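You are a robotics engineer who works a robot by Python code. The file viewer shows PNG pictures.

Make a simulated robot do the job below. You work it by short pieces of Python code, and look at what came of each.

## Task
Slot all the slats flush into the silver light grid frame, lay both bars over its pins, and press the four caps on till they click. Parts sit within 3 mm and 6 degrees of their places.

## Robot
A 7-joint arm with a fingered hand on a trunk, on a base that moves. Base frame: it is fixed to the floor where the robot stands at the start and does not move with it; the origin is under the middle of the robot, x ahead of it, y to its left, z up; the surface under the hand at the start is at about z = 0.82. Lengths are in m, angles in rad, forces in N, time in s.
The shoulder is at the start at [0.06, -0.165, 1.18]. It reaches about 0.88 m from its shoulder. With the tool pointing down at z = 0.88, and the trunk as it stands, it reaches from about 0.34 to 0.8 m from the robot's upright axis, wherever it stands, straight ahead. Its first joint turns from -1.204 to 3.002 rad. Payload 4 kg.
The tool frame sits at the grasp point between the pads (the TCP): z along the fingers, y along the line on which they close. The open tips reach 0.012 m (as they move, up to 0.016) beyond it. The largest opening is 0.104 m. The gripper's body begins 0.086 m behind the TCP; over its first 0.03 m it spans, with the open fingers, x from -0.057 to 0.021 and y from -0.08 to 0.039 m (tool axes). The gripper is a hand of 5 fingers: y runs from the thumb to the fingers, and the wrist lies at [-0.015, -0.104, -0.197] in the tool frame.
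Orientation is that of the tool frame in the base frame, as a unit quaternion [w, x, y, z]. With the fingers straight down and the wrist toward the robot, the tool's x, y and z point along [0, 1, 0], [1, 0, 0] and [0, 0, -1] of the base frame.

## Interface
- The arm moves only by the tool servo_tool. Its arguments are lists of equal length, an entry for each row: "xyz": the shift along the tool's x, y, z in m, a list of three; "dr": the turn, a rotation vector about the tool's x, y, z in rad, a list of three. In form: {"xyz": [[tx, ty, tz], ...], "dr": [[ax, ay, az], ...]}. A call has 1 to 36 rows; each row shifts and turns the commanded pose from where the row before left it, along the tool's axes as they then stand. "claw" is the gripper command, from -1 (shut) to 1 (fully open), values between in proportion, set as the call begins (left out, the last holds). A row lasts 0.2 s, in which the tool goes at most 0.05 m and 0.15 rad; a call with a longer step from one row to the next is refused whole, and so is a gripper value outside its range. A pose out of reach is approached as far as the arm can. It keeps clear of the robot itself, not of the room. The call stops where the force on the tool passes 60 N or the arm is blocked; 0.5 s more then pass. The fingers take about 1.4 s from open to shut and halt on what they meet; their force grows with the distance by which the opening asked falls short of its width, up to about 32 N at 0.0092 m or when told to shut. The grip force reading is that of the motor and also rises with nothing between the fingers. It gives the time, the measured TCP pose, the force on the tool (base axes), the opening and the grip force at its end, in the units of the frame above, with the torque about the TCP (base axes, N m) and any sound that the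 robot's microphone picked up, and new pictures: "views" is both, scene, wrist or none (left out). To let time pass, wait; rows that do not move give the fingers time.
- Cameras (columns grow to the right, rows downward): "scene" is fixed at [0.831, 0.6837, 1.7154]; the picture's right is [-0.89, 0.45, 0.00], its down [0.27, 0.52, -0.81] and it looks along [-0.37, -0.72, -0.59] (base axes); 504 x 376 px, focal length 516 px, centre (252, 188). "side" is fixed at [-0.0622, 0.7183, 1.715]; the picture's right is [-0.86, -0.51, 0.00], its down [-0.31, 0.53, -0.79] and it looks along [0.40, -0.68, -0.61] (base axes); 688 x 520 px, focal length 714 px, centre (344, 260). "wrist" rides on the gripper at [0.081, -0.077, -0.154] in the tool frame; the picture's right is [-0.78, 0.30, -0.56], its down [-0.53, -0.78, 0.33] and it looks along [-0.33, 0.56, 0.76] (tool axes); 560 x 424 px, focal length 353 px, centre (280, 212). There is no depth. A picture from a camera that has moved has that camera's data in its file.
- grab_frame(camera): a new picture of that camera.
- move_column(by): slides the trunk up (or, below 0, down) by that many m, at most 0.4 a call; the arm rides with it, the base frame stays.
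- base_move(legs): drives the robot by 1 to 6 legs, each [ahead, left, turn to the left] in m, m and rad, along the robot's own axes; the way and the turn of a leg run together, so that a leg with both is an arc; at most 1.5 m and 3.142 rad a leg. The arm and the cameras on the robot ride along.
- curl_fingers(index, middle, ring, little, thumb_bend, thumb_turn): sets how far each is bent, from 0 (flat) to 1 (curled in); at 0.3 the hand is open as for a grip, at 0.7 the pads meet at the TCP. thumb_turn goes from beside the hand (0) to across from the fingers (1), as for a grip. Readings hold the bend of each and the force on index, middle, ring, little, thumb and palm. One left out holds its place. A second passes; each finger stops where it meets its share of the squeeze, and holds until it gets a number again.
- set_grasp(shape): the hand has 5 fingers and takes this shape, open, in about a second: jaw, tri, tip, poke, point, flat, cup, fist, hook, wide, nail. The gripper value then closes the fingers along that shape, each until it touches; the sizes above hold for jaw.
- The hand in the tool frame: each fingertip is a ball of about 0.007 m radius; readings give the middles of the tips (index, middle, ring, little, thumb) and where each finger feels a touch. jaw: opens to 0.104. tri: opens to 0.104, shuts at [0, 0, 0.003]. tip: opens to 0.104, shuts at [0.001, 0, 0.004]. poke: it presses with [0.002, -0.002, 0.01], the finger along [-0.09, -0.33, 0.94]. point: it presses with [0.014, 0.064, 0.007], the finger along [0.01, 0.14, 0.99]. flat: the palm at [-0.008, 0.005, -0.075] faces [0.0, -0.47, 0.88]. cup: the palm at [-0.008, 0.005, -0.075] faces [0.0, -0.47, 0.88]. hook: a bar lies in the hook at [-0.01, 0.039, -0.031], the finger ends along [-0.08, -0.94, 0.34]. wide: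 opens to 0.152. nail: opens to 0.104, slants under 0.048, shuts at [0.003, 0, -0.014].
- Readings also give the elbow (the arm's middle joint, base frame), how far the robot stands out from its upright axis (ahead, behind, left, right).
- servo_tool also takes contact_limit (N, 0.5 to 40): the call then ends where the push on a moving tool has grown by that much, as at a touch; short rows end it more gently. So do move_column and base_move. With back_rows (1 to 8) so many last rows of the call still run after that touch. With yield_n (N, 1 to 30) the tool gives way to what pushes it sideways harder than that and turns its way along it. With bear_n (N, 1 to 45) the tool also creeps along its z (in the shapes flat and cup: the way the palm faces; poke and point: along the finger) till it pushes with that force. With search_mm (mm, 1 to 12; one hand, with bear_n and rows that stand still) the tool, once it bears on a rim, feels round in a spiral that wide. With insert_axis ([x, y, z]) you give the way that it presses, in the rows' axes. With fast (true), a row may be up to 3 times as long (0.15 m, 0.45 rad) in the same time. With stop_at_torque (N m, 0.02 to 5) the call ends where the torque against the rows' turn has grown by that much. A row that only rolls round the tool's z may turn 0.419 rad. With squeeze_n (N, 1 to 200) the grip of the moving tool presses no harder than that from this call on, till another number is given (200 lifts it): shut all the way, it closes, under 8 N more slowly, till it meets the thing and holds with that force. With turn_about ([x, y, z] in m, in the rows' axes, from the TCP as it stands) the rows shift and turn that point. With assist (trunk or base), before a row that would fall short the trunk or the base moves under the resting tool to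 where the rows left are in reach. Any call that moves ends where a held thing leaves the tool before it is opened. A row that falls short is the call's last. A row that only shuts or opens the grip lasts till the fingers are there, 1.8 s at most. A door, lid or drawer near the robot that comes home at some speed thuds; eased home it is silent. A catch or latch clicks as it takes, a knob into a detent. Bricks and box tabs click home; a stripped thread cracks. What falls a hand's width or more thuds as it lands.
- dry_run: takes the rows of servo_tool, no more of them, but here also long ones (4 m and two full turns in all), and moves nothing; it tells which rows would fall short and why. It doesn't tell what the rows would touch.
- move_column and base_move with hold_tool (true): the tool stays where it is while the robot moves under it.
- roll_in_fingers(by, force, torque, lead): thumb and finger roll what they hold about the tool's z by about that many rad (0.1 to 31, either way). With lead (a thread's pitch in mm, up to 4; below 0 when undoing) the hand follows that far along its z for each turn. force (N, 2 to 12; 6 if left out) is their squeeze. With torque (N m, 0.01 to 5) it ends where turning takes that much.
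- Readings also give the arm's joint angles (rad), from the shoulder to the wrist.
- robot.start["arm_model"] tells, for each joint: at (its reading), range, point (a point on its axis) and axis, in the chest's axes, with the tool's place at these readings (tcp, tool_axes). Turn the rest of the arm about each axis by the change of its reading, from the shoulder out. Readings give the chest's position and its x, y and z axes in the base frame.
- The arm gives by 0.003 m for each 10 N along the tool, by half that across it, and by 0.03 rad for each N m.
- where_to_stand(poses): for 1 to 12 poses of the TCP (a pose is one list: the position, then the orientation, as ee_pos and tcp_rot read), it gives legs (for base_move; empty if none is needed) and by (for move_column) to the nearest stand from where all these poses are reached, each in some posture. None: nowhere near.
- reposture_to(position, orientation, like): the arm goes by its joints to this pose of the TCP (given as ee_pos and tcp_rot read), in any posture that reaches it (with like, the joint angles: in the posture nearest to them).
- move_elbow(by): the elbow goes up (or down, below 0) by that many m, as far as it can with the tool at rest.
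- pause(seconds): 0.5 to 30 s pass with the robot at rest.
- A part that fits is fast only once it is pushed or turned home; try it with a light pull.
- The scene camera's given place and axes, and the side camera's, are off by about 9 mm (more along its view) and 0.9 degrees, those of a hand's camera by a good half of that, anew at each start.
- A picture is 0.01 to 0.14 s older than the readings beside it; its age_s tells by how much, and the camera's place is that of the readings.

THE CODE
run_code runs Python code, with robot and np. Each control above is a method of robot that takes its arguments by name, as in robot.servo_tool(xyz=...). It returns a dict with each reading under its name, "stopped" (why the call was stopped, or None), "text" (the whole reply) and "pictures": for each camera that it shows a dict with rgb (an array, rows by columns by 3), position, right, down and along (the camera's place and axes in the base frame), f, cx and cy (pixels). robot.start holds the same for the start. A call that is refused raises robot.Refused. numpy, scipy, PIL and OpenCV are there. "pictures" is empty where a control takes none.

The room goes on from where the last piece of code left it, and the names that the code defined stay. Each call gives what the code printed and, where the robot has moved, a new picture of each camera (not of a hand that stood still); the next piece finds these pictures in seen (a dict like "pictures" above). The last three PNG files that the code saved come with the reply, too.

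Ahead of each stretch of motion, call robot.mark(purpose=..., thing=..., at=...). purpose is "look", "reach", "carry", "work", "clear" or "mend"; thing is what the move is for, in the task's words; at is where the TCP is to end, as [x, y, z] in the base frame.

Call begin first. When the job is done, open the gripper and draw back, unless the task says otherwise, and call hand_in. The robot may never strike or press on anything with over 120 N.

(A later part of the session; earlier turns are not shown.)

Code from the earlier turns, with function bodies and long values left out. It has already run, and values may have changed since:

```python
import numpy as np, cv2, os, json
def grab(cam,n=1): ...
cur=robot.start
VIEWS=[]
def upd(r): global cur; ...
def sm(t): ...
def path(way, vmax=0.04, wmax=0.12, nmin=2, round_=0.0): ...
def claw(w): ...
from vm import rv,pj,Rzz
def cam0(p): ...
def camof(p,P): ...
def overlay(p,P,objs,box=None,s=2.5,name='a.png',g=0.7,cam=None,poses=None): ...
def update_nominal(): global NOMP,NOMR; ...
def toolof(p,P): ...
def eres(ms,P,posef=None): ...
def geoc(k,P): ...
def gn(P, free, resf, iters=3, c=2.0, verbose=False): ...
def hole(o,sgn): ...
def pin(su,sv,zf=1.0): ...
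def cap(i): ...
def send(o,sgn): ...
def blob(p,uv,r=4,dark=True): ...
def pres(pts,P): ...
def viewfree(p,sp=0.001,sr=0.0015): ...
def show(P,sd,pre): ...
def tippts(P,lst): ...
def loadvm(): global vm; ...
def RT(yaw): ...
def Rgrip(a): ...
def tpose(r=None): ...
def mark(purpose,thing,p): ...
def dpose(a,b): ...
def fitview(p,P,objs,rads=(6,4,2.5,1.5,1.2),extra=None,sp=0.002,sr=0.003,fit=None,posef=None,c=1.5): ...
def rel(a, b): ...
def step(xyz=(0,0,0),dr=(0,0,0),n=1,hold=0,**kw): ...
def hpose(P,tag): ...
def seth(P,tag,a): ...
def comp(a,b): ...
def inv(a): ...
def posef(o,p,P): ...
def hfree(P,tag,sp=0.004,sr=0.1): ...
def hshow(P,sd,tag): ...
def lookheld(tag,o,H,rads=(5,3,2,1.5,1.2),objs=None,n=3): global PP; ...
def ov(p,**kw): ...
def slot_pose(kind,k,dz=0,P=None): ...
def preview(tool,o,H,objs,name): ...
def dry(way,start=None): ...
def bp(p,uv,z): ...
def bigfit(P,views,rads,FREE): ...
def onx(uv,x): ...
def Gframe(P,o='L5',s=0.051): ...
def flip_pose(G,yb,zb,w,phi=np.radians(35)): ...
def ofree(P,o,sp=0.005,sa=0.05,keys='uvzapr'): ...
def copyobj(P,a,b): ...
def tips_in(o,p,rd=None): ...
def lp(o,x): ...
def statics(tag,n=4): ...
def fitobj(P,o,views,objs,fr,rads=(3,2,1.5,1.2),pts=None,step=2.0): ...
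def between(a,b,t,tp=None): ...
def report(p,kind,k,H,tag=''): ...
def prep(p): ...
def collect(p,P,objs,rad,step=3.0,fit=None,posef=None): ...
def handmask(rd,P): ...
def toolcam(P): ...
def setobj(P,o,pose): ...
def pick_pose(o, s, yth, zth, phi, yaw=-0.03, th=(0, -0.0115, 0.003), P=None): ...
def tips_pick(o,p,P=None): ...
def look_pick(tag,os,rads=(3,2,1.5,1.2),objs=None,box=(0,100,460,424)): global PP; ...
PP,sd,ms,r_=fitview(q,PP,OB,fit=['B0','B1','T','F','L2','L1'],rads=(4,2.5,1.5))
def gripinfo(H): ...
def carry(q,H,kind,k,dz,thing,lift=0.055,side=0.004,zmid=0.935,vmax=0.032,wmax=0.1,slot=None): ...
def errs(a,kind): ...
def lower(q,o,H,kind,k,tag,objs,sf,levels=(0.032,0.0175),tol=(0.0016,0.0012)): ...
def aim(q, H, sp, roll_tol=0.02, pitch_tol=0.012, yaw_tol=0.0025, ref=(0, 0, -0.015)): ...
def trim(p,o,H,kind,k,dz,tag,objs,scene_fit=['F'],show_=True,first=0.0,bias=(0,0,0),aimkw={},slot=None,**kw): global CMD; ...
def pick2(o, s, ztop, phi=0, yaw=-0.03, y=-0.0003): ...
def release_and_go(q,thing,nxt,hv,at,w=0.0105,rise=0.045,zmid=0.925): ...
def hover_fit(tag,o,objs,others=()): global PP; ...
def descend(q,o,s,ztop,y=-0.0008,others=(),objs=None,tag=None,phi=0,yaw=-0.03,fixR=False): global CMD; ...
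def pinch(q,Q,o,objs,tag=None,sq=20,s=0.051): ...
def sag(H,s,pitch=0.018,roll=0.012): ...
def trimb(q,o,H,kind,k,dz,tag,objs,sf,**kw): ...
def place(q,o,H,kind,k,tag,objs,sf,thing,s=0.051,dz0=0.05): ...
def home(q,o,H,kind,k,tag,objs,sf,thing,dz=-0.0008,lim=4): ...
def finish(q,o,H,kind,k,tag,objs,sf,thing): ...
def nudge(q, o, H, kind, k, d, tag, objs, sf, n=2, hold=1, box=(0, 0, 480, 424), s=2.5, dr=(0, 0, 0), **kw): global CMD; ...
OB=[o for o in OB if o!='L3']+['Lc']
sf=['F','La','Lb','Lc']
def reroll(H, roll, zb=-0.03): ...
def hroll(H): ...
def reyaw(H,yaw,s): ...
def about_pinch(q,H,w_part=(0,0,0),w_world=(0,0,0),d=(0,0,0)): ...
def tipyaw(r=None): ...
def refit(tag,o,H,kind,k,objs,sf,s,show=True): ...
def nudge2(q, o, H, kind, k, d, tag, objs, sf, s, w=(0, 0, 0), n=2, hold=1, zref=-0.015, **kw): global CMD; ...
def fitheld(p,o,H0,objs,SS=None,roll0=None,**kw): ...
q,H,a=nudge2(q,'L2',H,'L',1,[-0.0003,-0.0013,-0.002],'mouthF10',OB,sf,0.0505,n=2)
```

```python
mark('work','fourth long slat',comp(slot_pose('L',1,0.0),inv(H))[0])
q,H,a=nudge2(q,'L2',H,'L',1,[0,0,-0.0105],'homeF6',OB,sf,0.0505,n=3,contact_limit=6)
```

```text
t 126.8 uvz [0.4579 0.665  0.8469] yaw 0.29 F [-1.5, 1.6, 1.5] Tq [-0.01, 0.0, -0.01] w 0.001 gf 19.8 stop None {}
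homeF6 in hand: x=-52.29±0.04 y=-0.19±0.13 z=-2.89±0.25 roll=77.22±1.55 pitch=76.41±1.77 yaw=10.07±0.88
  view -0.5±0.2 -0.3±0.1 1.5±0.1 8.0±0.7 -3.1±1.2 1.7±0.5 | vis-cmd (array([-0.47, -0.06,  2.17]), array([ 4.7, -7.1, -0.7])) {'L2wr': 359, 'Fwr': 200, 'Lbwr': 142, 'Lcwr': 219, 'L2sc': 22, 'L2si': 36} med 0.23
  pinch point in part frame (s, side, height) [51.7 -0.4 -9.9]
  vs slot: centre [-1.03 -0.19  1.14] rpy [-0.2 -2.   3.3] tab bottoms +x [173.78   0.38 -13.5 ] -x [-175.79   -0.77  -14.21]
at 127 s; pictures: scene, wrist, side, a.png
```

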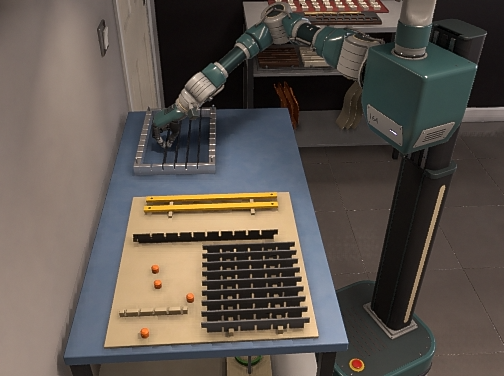

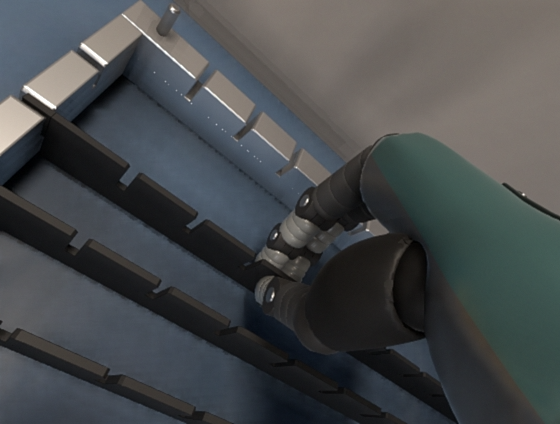

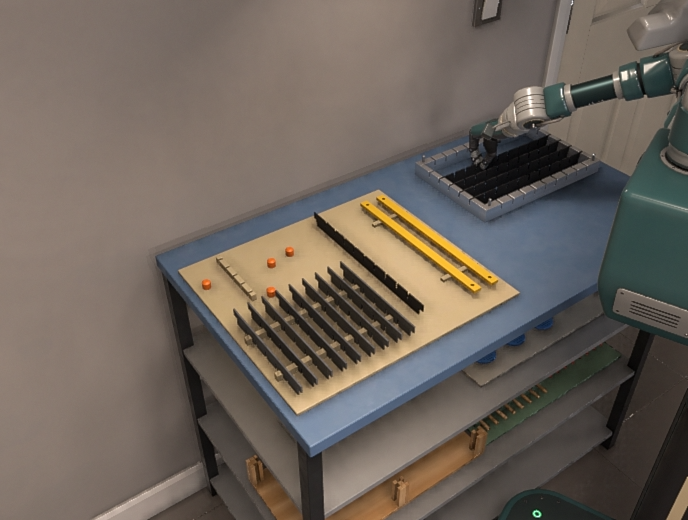

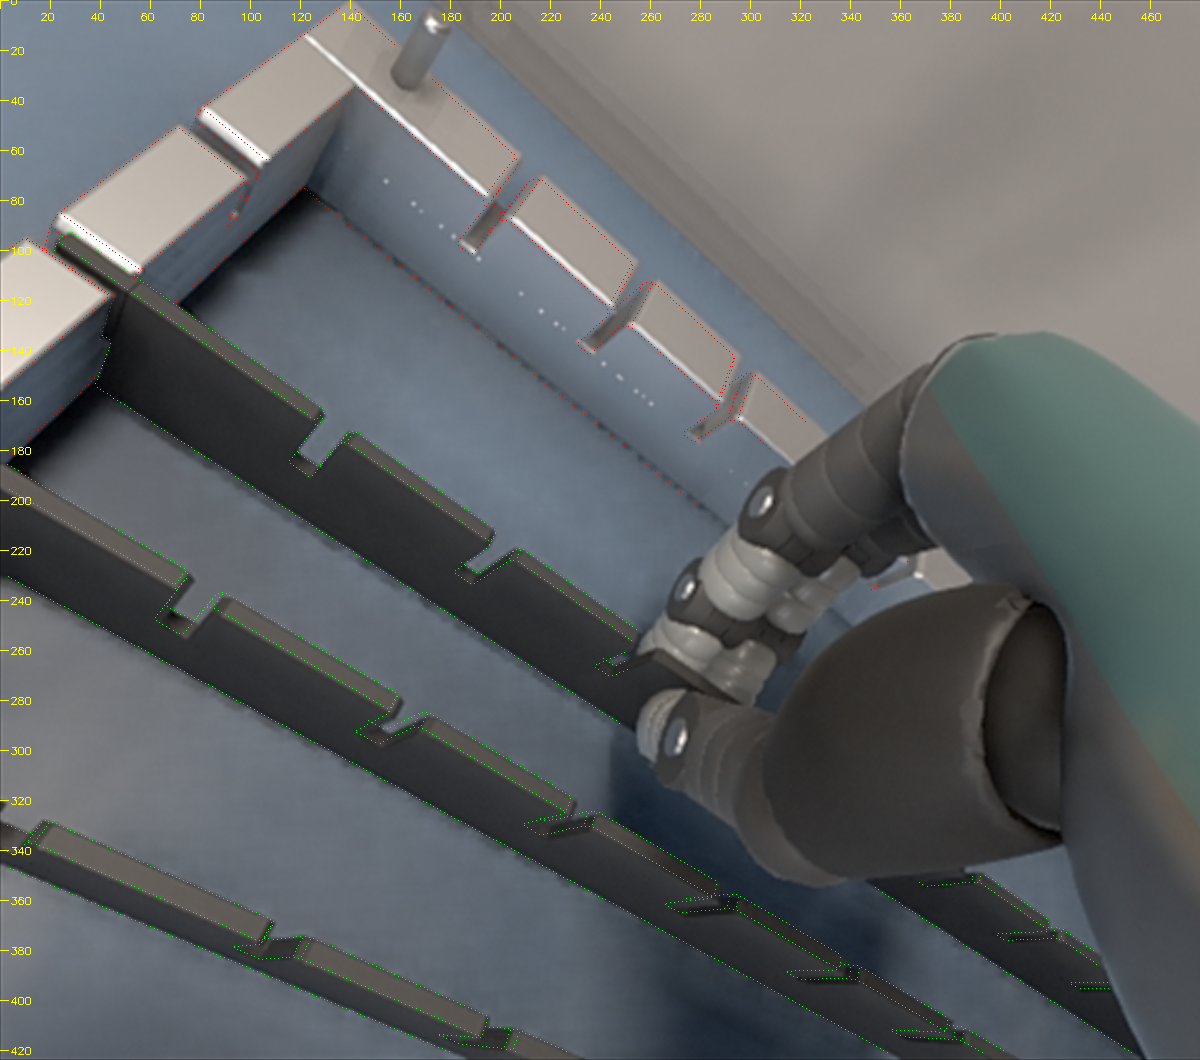

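```python
def ft(r=None):
    r=r or cur;print(r['time'],r['grip_force'],r['finger forces'][:2],r['finger forces'][4],np.round(np.array(r['fingertips'])[[0,1,4]]*1000,1).tolist(),[np.round(np.array(t)*1000,1).tolist() for t in r['touch'] if t] if r.get('touch') else '')
now=toolof(q,PP);dd=slot_pose('L',1)[1]@[0.0007,0.0003,0]
ft();step(now[1].T@dd,n=1);ft();CMD=(now[0]+dd,now[1])
for i in range(3): upd(robot.pause(seconds=0.5));ft()
q,H,a=refit('homeF7','L2',H,'L',1,OB,sf,0.0515)
```

```text
126.8 19.8 [9.5, 7.8] 18.6 [[4.3, 6.0, 3.2], [-8.0, 5.7, 3.0], [-0.7, -6.6, 2.4]] [[4.6, 1.3, 2.2], [-8.6, 0.5, 3.2], [-0.6, -1.3, 2.7]]
t 127.2 uvz [0.4576 0.665  0.8466] yaw 0.29 F [-1.1, -0.2, 5.4] Tq [0.0, 0.02, -0.03] w 0.001 gf 19.8 stop None {}
127.2 19.8 [9.8, 8.0] 19.2 [[4.2, 5.2, 3.6], [-8.0, 5.7, 3.0], [-0.7, -6.6, 2.4]] [[5.0, 0.9, 2.7], [-7.6, 1.4, 2.7], [-1.1, -1.5, 2.4]]
127.7 19.9 [9.6, 7.7] 19.5 [[4.2, 5.2, 3.6], [-8.0, 5.7, 3.0], [-0.7, -6.6, 2.4]] [[4.7, 1.5, 3.2], [-8.2, 0.8, 3.2], [-1.2, -2.4, 3.0]]
128.2 20.2 [9.7, 7.8] 19.5 [[4.2, 5.2, 3.6], [-8.0, 5.7, 3.0], [-0.7, -6.6, 2.4]] [[5.6, 0.7, 3.1], [-7.1, 1.2, 2.9], [-1.2, -2.1, 3.4]]
128.7 19.8 [10.9, 7.5] 20.2 [[9.6, 4.9, 3.4], [-7.3, 4.0, 2.9], [0.1, -7.3, 2.2]] [[9.5, 0.7, 2.9], [-7.1, 0.9, 2.9], [0.4, -2.5, 2.9]]
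homeF7 in hand: x=-51.58±0.05 y=-0.16±0.14 z=-2.93±0.26 roll=78.62±1.58 pitch=77.83±1.75 yaw=7.01±0.86
  view -0.8±0.2 -0.1±0.1 1.6±0.1 8.6±0.7 -2.0±1.2 -0.5±0.5 | vis-cmd (array([ 1.31,  0.47, -0.09]), array([ 1.2, -0.9, -3.2])) {'L2wr': 352, 'Fwr': 196, 'Lbwr': 141, 'Lcwr': 215, 'L2sc': 22, 'L2si': 39} med 0.23
  pinch point in part frame (s, side, height) [51.  -0.6 -9.9]
  vs slot: centre [-0.93 -0.21  1.08] rpy [ 0.2 -2.3  3.2] tab bottoms +x [173.9    0.36 -13.52] -x [-175.68   -0.77  -14.32]
at 129 s; pictures: scene, wrist, side, a.png
```

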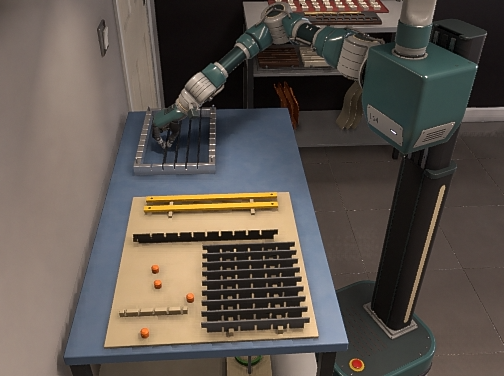

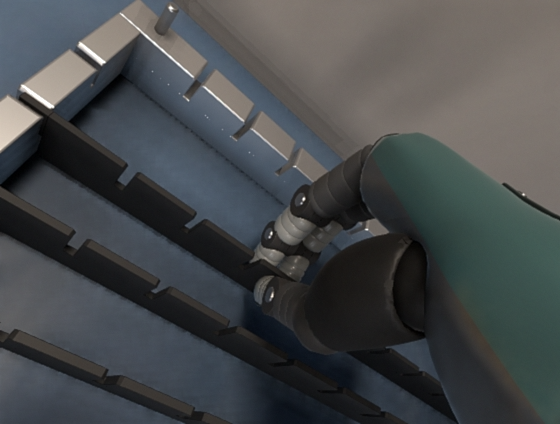

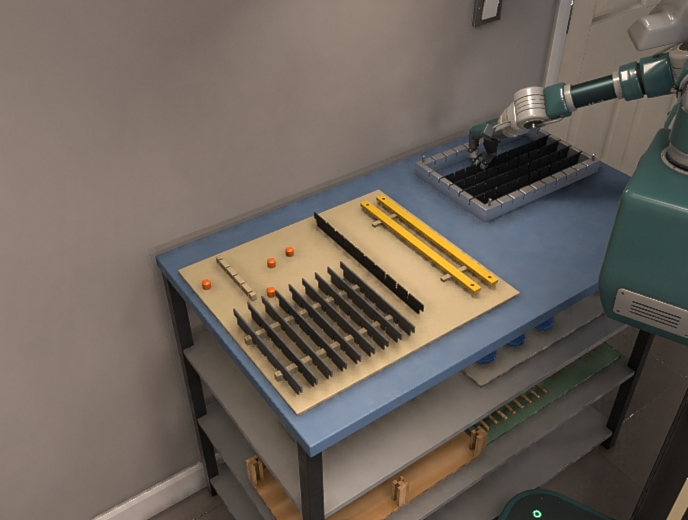

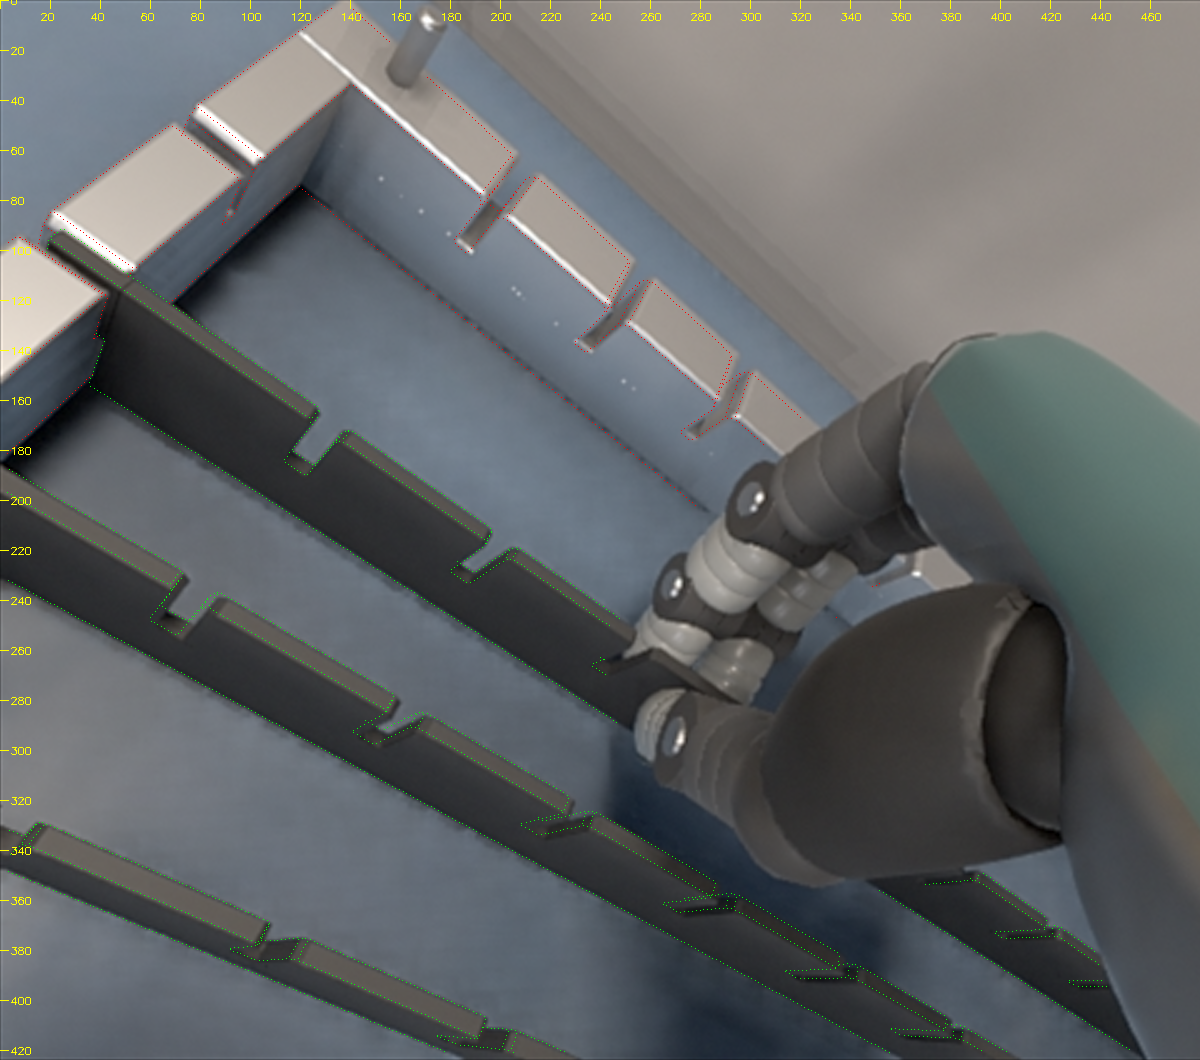

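```python
setobj(PP,'Ld',slot_pose('L',1)); OB=[o for o in OB if o!='L2']+['Ld'];sf=['F','La','Lb','Lc','Ld']
hv=pick2('L1',0.017,0.022,yaw=-0.01)
r=release_and_go(q,'fourth long slat','fifth long slat',hv,pick2('L1',0.017,-0.0058,yaw=-0.01)[0])
q=hover_fit('hovL1',"L1",OB,[])
```

```text
t 131.0 uvz [0.4591 0.6659 0.8469] yaw 0.30 F [-0.5, 0.4, -1.0] Tq [0.0, 0.01, -0.02] w 0.0103 gf 0.0 stop None {}
t 132.2 uvz [0.46   0.6673 0.8892] yaw 0.30 F [0.6, 0.4, 0.2] Tq [-0.03, -0.01, -0.02] w 0.0104 gf 0.1 stop None {}
t 135.9 uvz [0.0227 0.5475 0.8777] yaw -90.53 F [0.7, 0.0, -0.4] Tq [0.02, 0.02, 0.04] w 0.0104 gf 0.1 stop None {}
[1.63, 0.112, -2.046, 1.089, -1.426, 1.82, -0.241]
  L1 moved du 0.12 dv -0.09 dyaw 0.8 n [239]
vis-cmd (array([ 2.48, -3.31, -1.53]), array([-18. ,   1.3,   5.3])) med 0.14
[[ 22.7  14.4  15.7]
 [  5.9  14.8  16.7]
 [ 13.6 -10.2  17.3]]
at 136 s; pictures: scene, wrist, side, a.png
```

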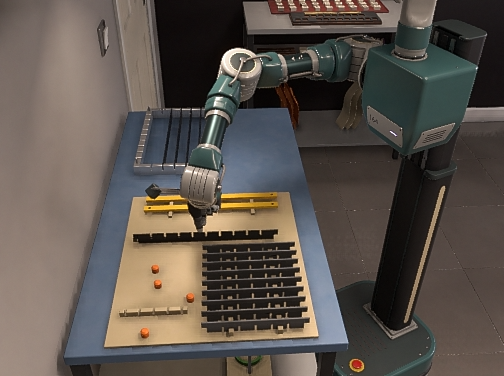

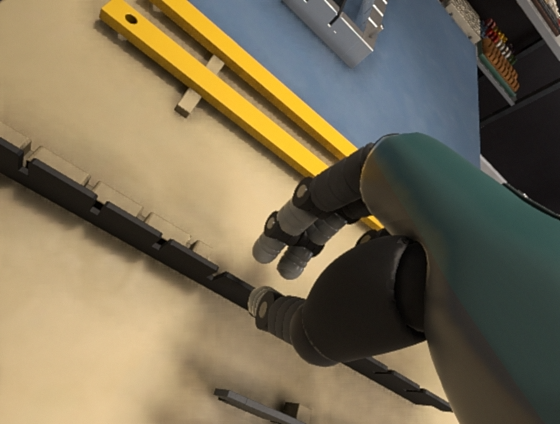

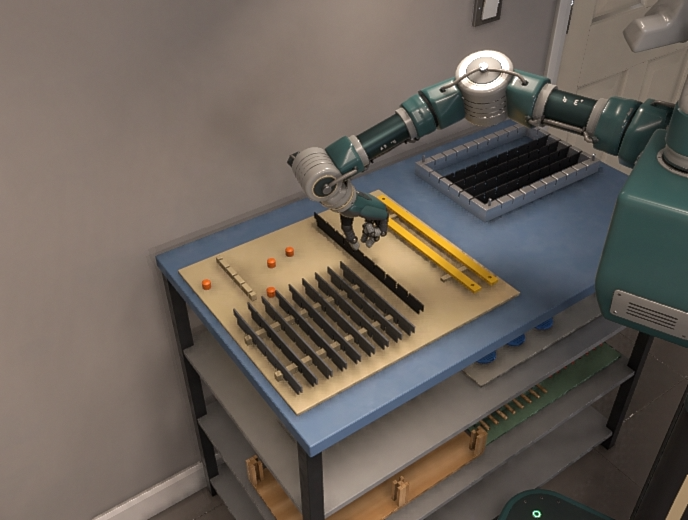

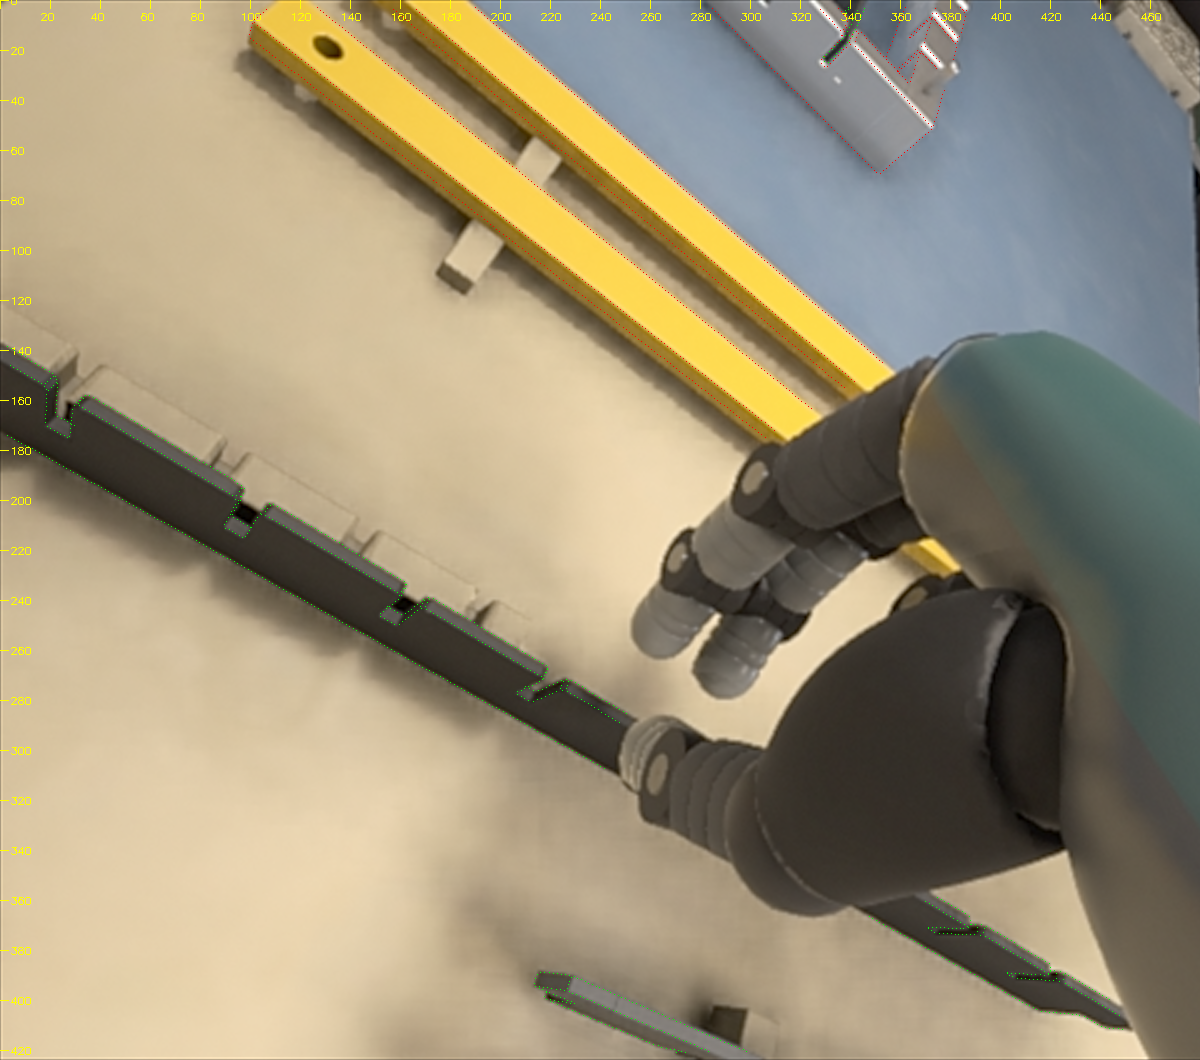

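```python
q,Q=descend(q,'L1',0.017,-0.0055,others=[],yaw=-0.01,fixR=True,y=-0.0003)
```

```text
t 137.7 uvz [0.0212 0.5529 0.8533] yaw -90.53 F [-0.1, -0.1, -0.2] Tq [0.03, -0.01, 0.03] w 0.0104 gf 0.0 stop None {}
vis-cmd (array([-0.36,  1.88,  1.51]), array([0.8, 0.8, 0.1]))
  L1 moved du 0.13 dv 0.10 dyaw 0.0 roll 3.7
[[ 27.9  11.7  -8.6]
 [ 11.1  12.1  -7.9]
 [ 18.8 -13.   -7.2]]
at 138 s; pictures: scene, wrist, side, a.png
```

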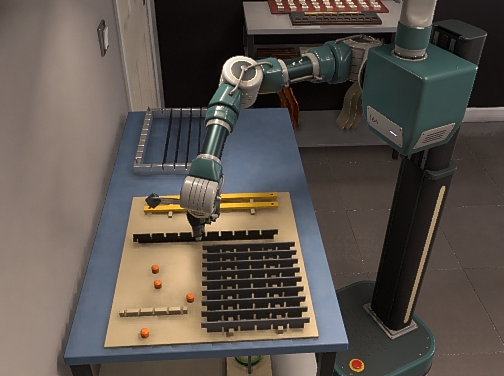

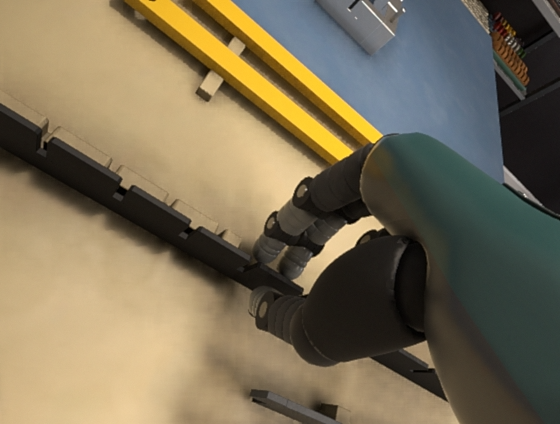

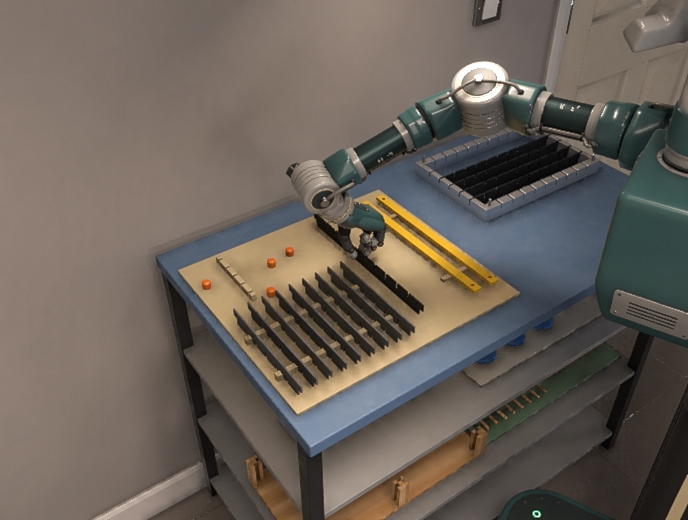

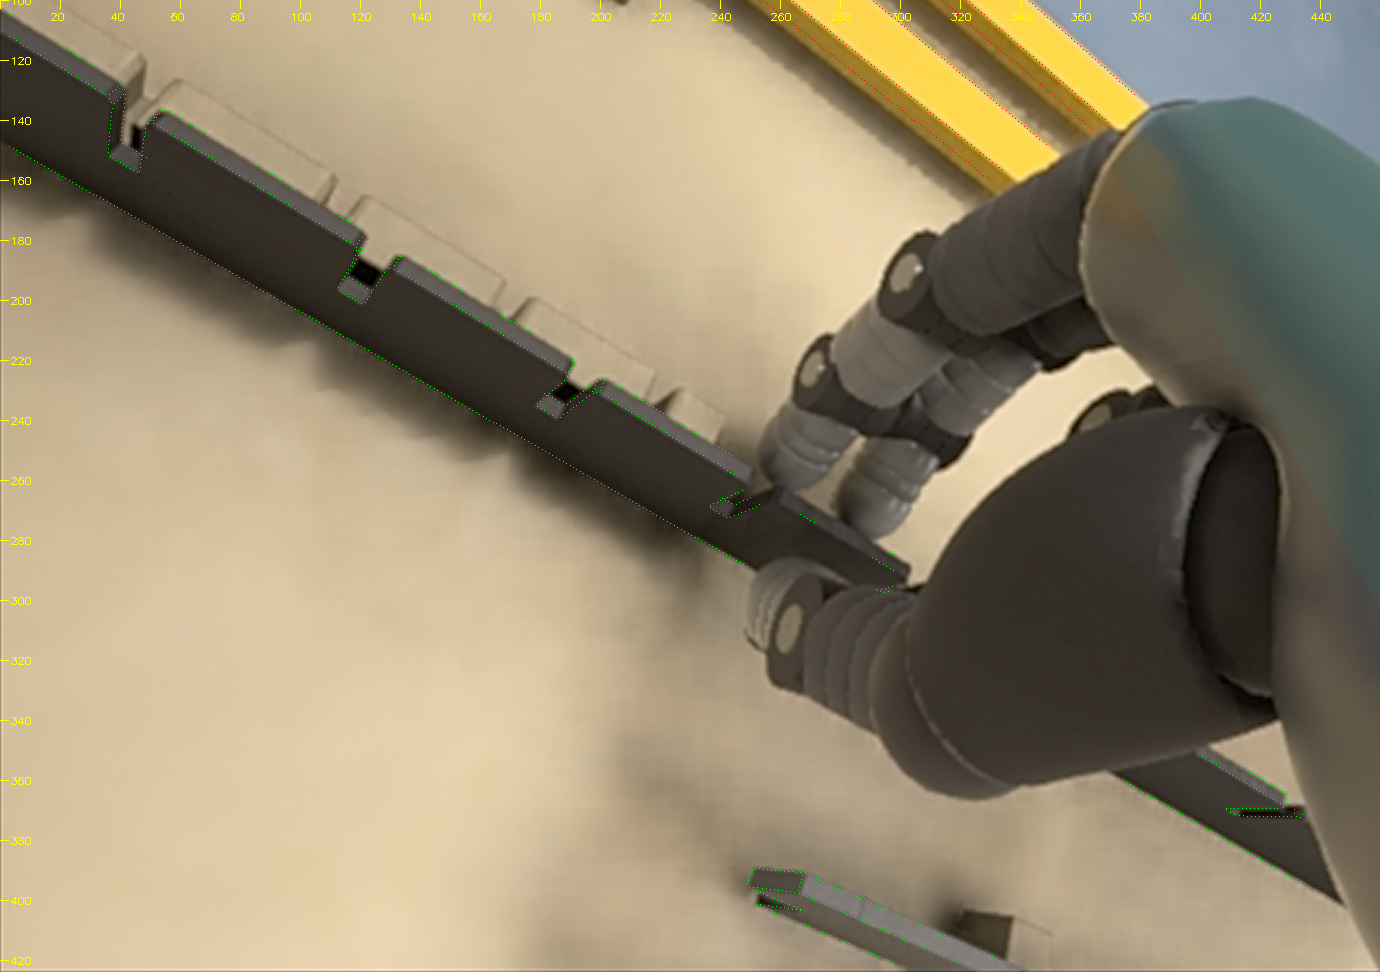

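```python
now=toolof(q,PP);dd=Rzz(PP['L1.a'])@[-0.0015,0,-0.0016];step(now[1].T@dd,n=1);CMD=(now[0]+dd,now[1])
q,H=pinch(q,Q,'L1',OB,sq=12,s=0.017);ft()
```

```text
t 138.3 uvz [0.0196 0.5502 0.852 ] yaw -90.53 F [-0.5, -0.4, -0.8] Tq [0.03, -0.01, 0.0] w 0.0104 gf 0.1 stop None {}
t 139.4 uvz [0.0199 0.5503 0.852 ] yaw -90.53 F [0.5, 0.2, 0.1] Tq [0.02, -0.03, 0.0] w 0.0 gf 12.1 stop None {}
[6.0, 5.4, 0.0, 0.1, 11.4, 0.1] [[0.0091, 0.0012, 0.0034], [-0.0104, 0.0006, 0.0035], None, None, [0.0001, -0.002, 0.003]]
  refit: roll 62 (201) -> 62 (204)
  refit: roll 62 (201) -> 62 (204)
gripL1 in hand: x=-16.77±0.10 y=-0.71±0.10 z=-8.05±0.20 roll=62.18±1.82 pitch=-15.02±2.12 yaw=-10.37±0.93
  view 2.7±0.2 -3.4±0.5 -1.7±0.3 2.2±1.4 -1.2±1.2 2.4±1.3 | vis-cmd (array([ 2.19, -3.54, -2.7 ]), array([ 1.6, -2.4,  3.4])) {'L1wr': 290, 'S8wr': 23, 'B0wr': 157, 'B1wr': 133, 'Fwr': 35} med 0.22
  pinch point in part frame (s, side, height) [ 16.9  -1.5 -10.7]
139.4 12.1 [6.0, 5.4] 11.4 [[8.7, 4.2, 3.9], [-9.0, 6.0, 4.1], [0.1, -7.0, 3.4]] [[9.1, 1.2, 3.4], [-10.4, 0.6, 3.5], [0.1, -2.0, 3.0]]
at 139 s; pictures: scene, wrist, side, b.png
```

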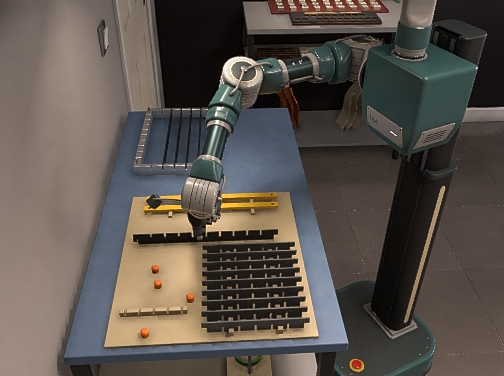

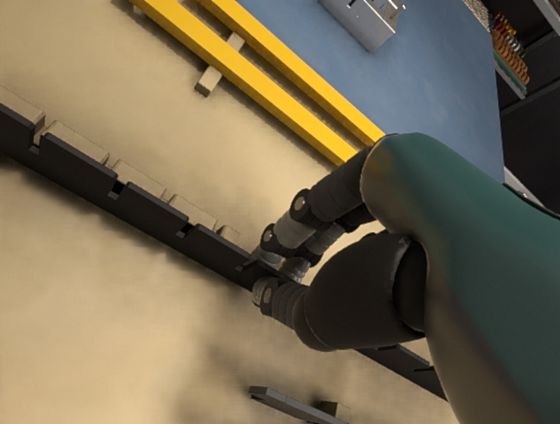

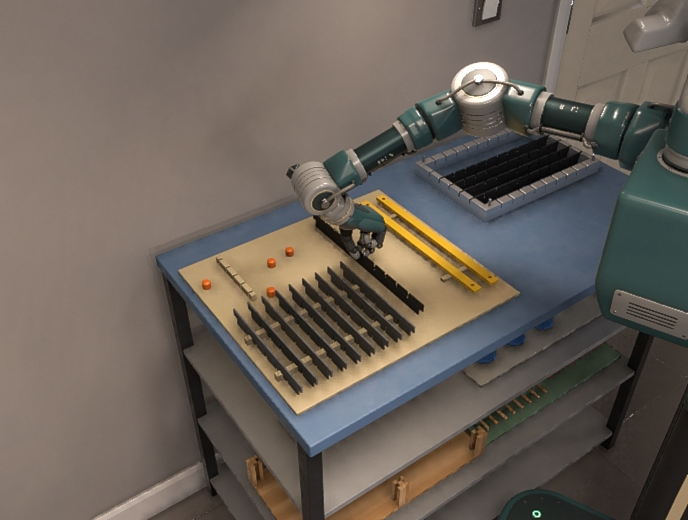

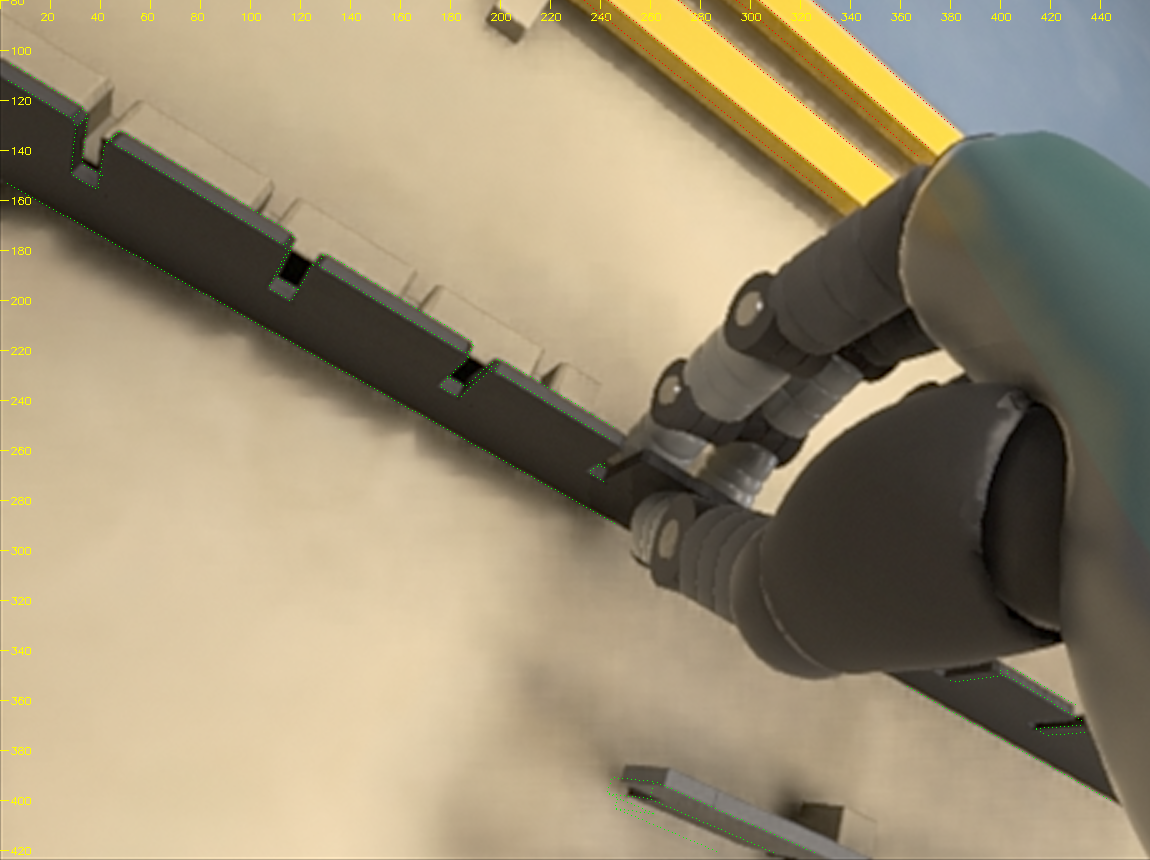

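```python
H=sag(H,0.017,0.015,0.015)
r=carry(q,H,'L',2,0.048,'fifth long slat',side=0.0);ft()
q,H,a=refit('hovF11','L1',H,'L',2,OB,sf,0.017)
```

```text
t 140.9 uvz [0.0201 0.5525 0.9098] yaw -90.53 F [-0.5, 0.6, -0.4] Tq [0.0, -0.05, 0.01] w 0.0 gf 11.8 stop None {}
t 145.4 uvz [0.489  0.7021 0.8961] yaw -1.25 F [1.0, -0.1, 0.0] Tq [0.01, -0.03, -0.01] w 0.0 gf 11.8 stop None {}
[1.859, 1.487, -2.168, 1.539, -2.059, 0.653, -2.351] [5.7, 5.6, 0.0, 0.1, 11.3, 0.0]
145.4 11.8 [5.7, 5.6] 11.3 [[8.7, 4.2, 3.9], [-9.0, 6.0, 4.1], [0.1, -7.0, 3.4]] [[9.1, 1.7, 3.9], [-9.2, 1.3, 3.0], [0.4, -2.0, 3.0]]
hovF11 in hand: x=-16.67±0.05 y=0.28±0.10 z=-5.85±0.20 roll=65.27±1.48 pitch=15.16±1.80 yaw=-21.62±0.82
  view 0.2±0.2 -0.9±0.2 -0.8±0.2 7.3±1.0 -0.2±1.0 -0.0±0.5 | vis-cmd (array([-3.65,  2.88,  1.14]), array([15.8,  4.7, -4.8])) {'L1wr': 352, 'Fwr': 89, 'Lcwr': 85, 'Ldwr': 197, 'L1sc': 22, 'L1si': 81} med 0.28
  pinch point in part frame (s, side, height) [16.5 -0.7 -9.1]
  vs slot: centre [ 3.87 -3.67 47.19] rpy [-27.6 -18.8   7.6] tab bottoms +x [178.9   -2.76  35.49] -x [-170.6    -5.4    28.91]
at 145 s; pictures: scene, wrist, side, a.png
```

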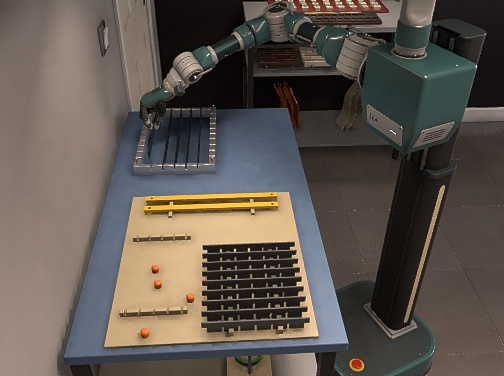

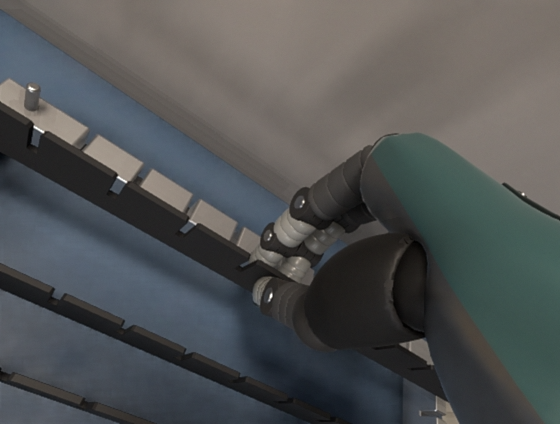

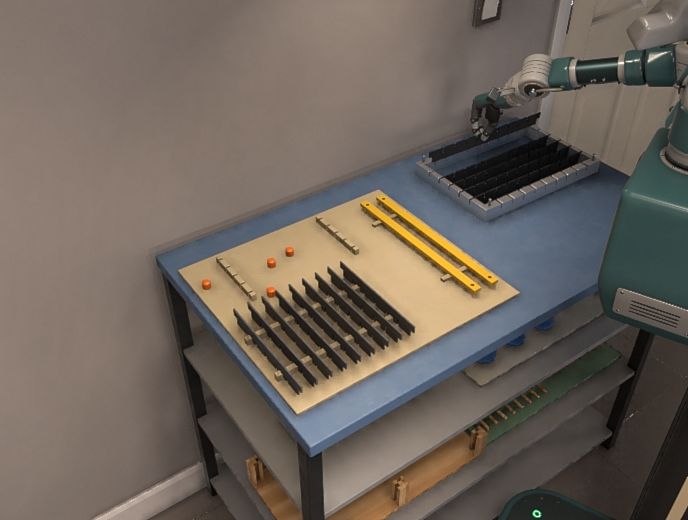

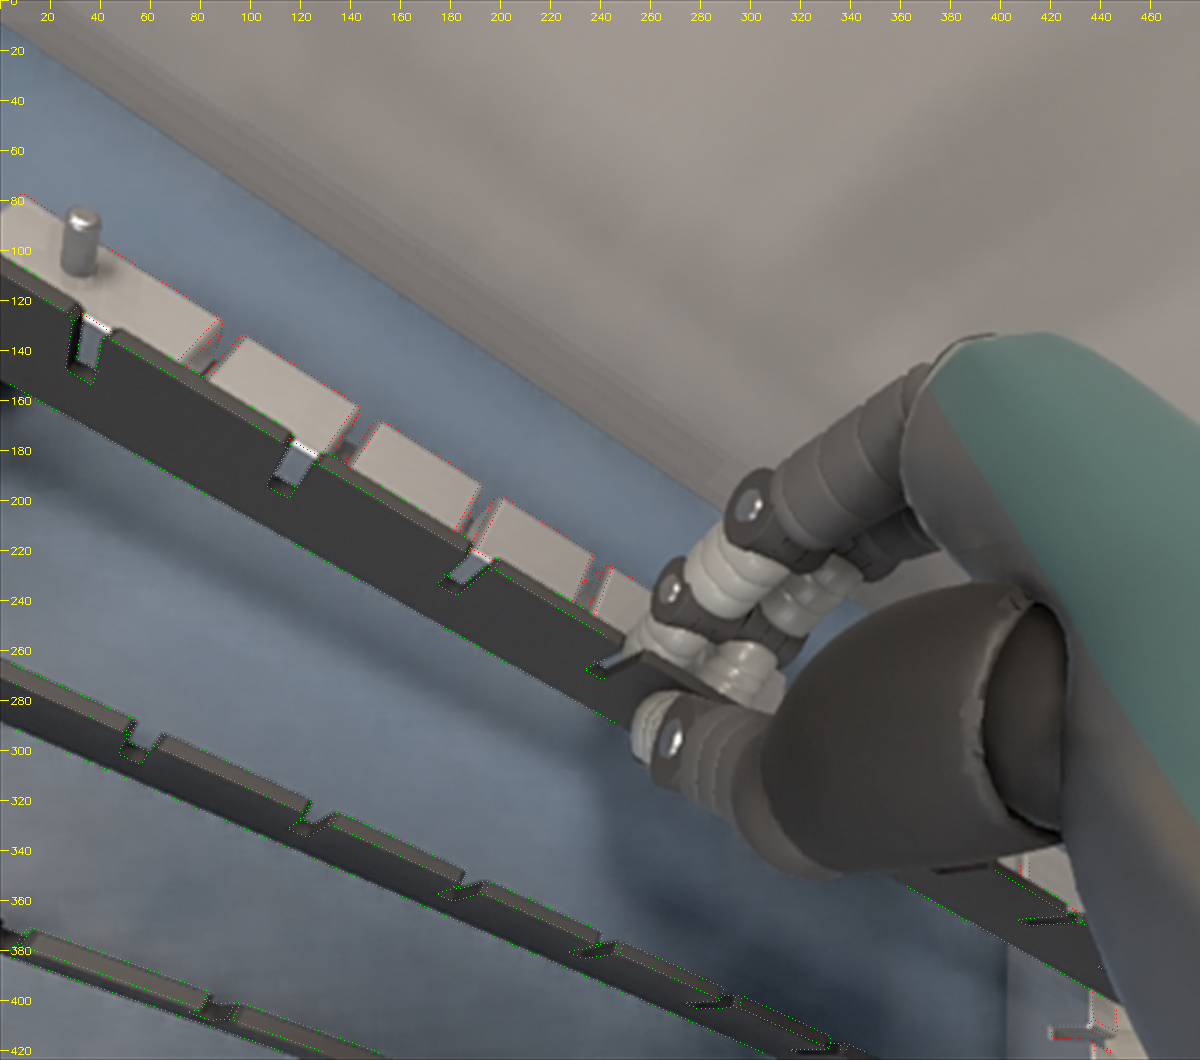

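```python
V={p['tag']:p for p in VIEWS}
for tg_ in ['homeF5','mouthF10','homeF7','lowF6f']:
    p=V[tg_];o=p['held'];ob=[x for x in ['F','La','Lb','Lc'] if not(o=='L3' and x=='Lc')]
    P2=dict(PP);ex={x+'.u':(PP[x+'.u'],0.002) for x in ob[1:]}
    Q,sd,ms,r_=fitview(p,P2,ob+[o],rads=(2.5,1.5,1.2),extra=ex,fit=ob,posef=posef)
    print(tg_,{x:(round((Q[x+'.u']-PP[x+'.u'])*1000,2),round(sd[x+'.u']*1000,2)) for x in ob[1:]})
```

```text
homeF5 {'La': (-0.56, np.float64(0.12)), 'Lb': (-0.24, np.float64(0.09))}
mouthF10 {'La': (0.0, np.float64(2.0)), 'Lb': (0.35, np.float64(0.14)), 'Lc': (1.26, np.float64(0.1))}
homeF7 {'La': (0.0, np.float64(2.0)), 'Lb': (0.05, np.float64(0.12)), 'Lc': (1.11, np.float64(0.09))}
lowF6f {'La': (0.0, np.float64(2.0)), 'Lb': (0.22, np.float64(0.13)), 'Lc': (1.23, np.float64(0.1))}
at 145 s; pictures: none, as the robot has not moved
```

```python
PP['Lc.u']+=0.001;PP['Ld.u']+=0.0009;PP['La.u']-=0.0003
for us in (False,True):
    q['useslots']=us
    H=fitheld(q,'L1',H,OB,q['SS'],rads=(2.5,1.5,1.2),scene_fit=sf);a=report(q,'L',2,H)
q['useslots']=True
H=fitheld(q,'L1',H,OB,q['SS'],rads=(2.5,1.5,1.2),scene_fit=['F']);a=report(q,'L',2,H)
H=fitheld(q,'L1',H,OB,q['SS'],rads=(2.5,1.5,1.2),scene_fit=sf);a=report(q,'L',2,H)
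ov(q,objs=OB,box=(0,70,260,260),s=5,name='a.png')
```

```text
hovF11 in hand: x=-16.67±0.05 y=0.25±0.10 z=-5.90±0.20 roll=65.22±1.48 pitch=14.70±1.83 yaw=-21.43±0.84
  view 1.3±0.2 -0.8±0.2 -0.8±0.2 7.1±1.0 1.0±1.0 0.2±0.5 | vis-cmd (array([-2.74,  2.91,  1.02]), array([15.6,  5.9, -4.6])) {'L1wr': 352, 'Fwr': 89, 'Lcwr': 86, 'Ldwr': 197, 'L1sc': 23, 'L1si': 80} med 0.3
  vs slot: centre [ 2.95 -3.69 47.1 ] rpy [-27.4 -19.6   7.5] tab bottoms +x [178.    -2.78  35.53] -x [-171.5    -5.41   28.69]
hovF11 in hand: x=-16.67±0.05 y=0.27±0.10 z=-5.86±0.20 roll=65.26±1.48 pitch=15.01±1.81 yaw=-21.57±0.83
  view 1.0±0.2 -0.9±0.2 -0.8±0.2 7.4±1.0 0.8±1.0 0.4±0.5 | vis-cmd (array([-3.04,  2.9 ,  1.07]), array([15.9,  5.7, -4.4])) {'L1wr': 351, 'Fwr': 120, 'Lcwr': 86, 'Ldwr': 196, 'L1sc': 22, 'L1si': 80} med 0.3
  vs slot: centre [ 3.25 -3.69 47.12] rpy [-27.6 -19.7   7.9] tab bottoms +x [178.29  -2.73  35.56] -x [-171.2    -5.49   28.69]
hovF11 in hand: x=-16.68±0.05 y=0.36±0.10 z=-5.65±0.19 roll=65.66±1.48 pitch=16.12±1.73 yaw=-22.01±0.79
  view -0.1±0.4 0.9±0.5 0.0±0.4 1.0±2.3 -0.5±1.3 -0.1±1.3 | vis-cmd (array([-3.9 ,  3.77,  1.4 ]), array([ 9.5,  4.4, -4.9])) {'L1wr': 354, 'Fwr': 154, 'L1sc': 22, 'L1si': 81} med 0.15
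  vs slot: centre [ 4.11 -4.7  47.27] rpy [-20.8 -19.5   7.8] tab bottoms +x [179.16  -3.64  35.68] -x [-170.34   -6.38   28.88]
hovF11 in hand: x=-16.68±0.05 y=0.28±0.10 z=-5.84±0.20 roll=65.26±1.48 pitch=15.21±1.80 yaw=-21.64±0.82
  view -0.0±0.3 -0.9±0.2 -0.7±0.2 7.2±1.0 -0.3±1.0 0.1±0.5 | vis-cmd (array([-3.83,  2.9 ,  1.16]), array([15.7,  4.6, -4.7])) {'L1wr': 352, 'Fwr': 145, 'Lcwr': 87, 'Ldwr': 184, 'L1sc': 22, 'L1si': 81} med 0.31
  vs slot: centre [ 4.04 -3.69 47.21] rpy [-27.5 -18.8   7.7] tab bottoms +x [179.08  -2.76  35.5 ] -x [-170.42   -5.44   28.94]
at 145 s; pictures: a.png
```

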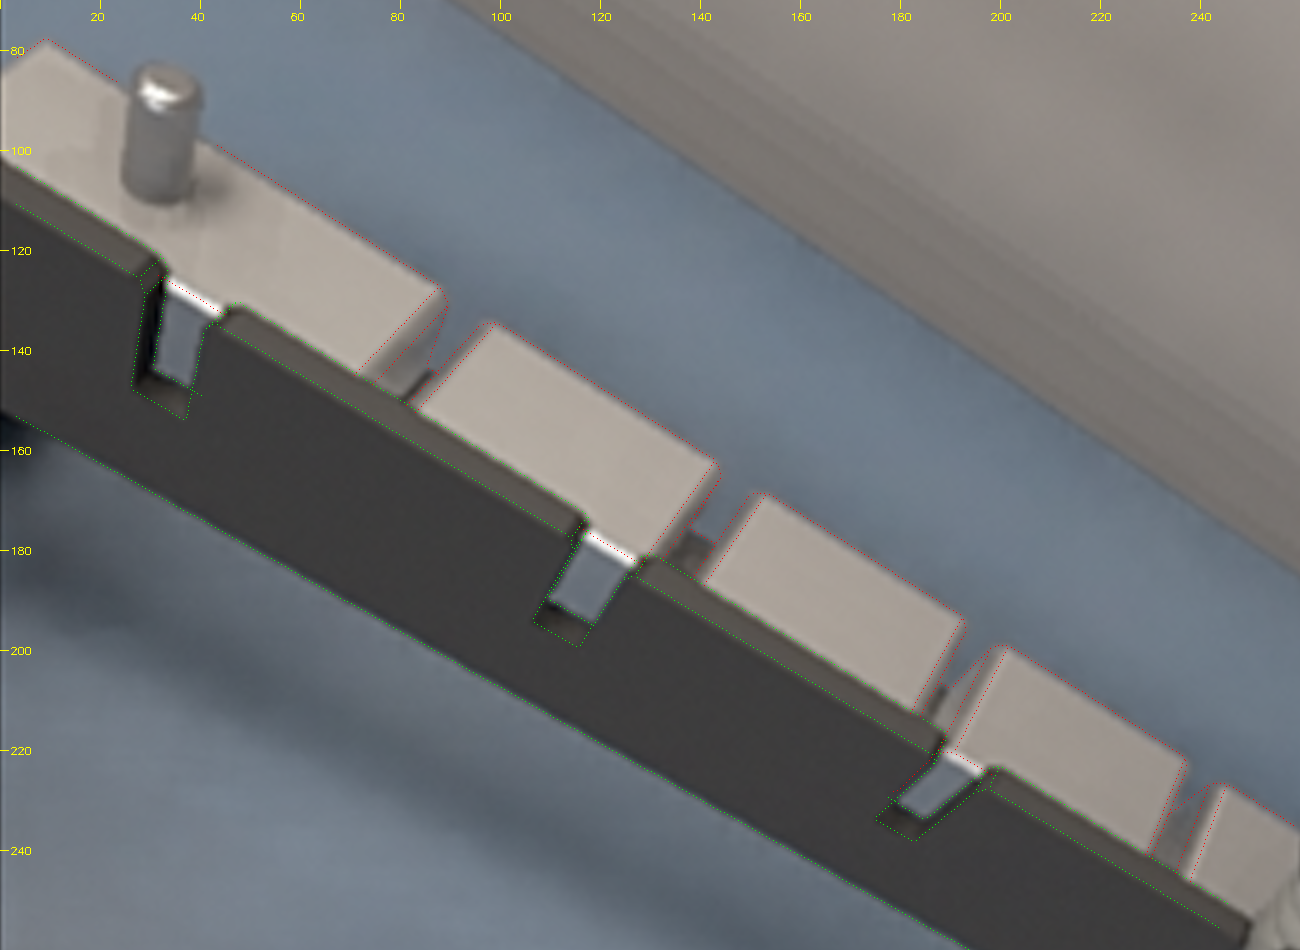

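```python
USESLOTS=True
def look(tag,n=3,cam='wrist'):
    p=grab(cam,n);p['tag']=tag;p['cam']=cam;p['useslots']=USESLOTS;p['reading']={k:v for k,v in cur.items() if k!='pictures'};VIEWS.append(p);return p
q,H,a=trimb(q,'L1',H,'L',2,0.033,'lowF11',OB,sf);print(errs(a,'L'));ft()
```

```text
t 146.9 uvz [0.4928 0.698  0.8821] yaw -1.22 F [0.6, -0.2, 1.1] Tq [0.01, -0.01, 0.0] w 0.0 gf 12.0 stop None {}
lowF11 in hand: x=-17.01±0.05 y=-0.87±0.08 z=-7.38±0.16 roll=72.17±1.44 pitch=13.57±1.50 yaw=-2.56±0.67
  view 1.2±0.2 -0.6±0.2 0.4±0.1 7.7±0.9 3.6±1.0 2.1±0.4 | vis-cmd (array([ 0.53, -1.41,  0.58]), array([-0.2,  5.7,  5.2])) {'L1wr': 380, 'Fwr': 183, 'Lcwr': 123, 'Ldwr': 198, 'L1sc': 21, 'L1si': 58} med 0.41
  asked (array([  4.16,  -3.59, -14.53]), array([-27.5, -18.7,  -5. ])) got (array([  4.69,  -5.01, -13.96]), array([-27.7, -13.1,   0.3]))
  vs slot: centre [-0.88  2.37 34.95] rpy [  6.9  -5.3 -11.4] tab bottoms +x [173.97   0.48  20.87] -x [-175.58    4.47   19.03]
(np.float64(0.005110180058668129), np.float64(0.0007176068893555242), np.float64(0.0018415677565627349))
146.9 12.0 [5.7, 5.7] 11.4 [[8.7, 4.2, 3.9], [-9.5, 4.8, 3.3], [-1.0, -8.1, 2.5]] [[9.5, 0.7, 4.4], [-9.9, 1.1, 4.4], [-0.3, -2.4, 3.3]]
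at 147 s; pictures: scene, wrist, side, a.png
```

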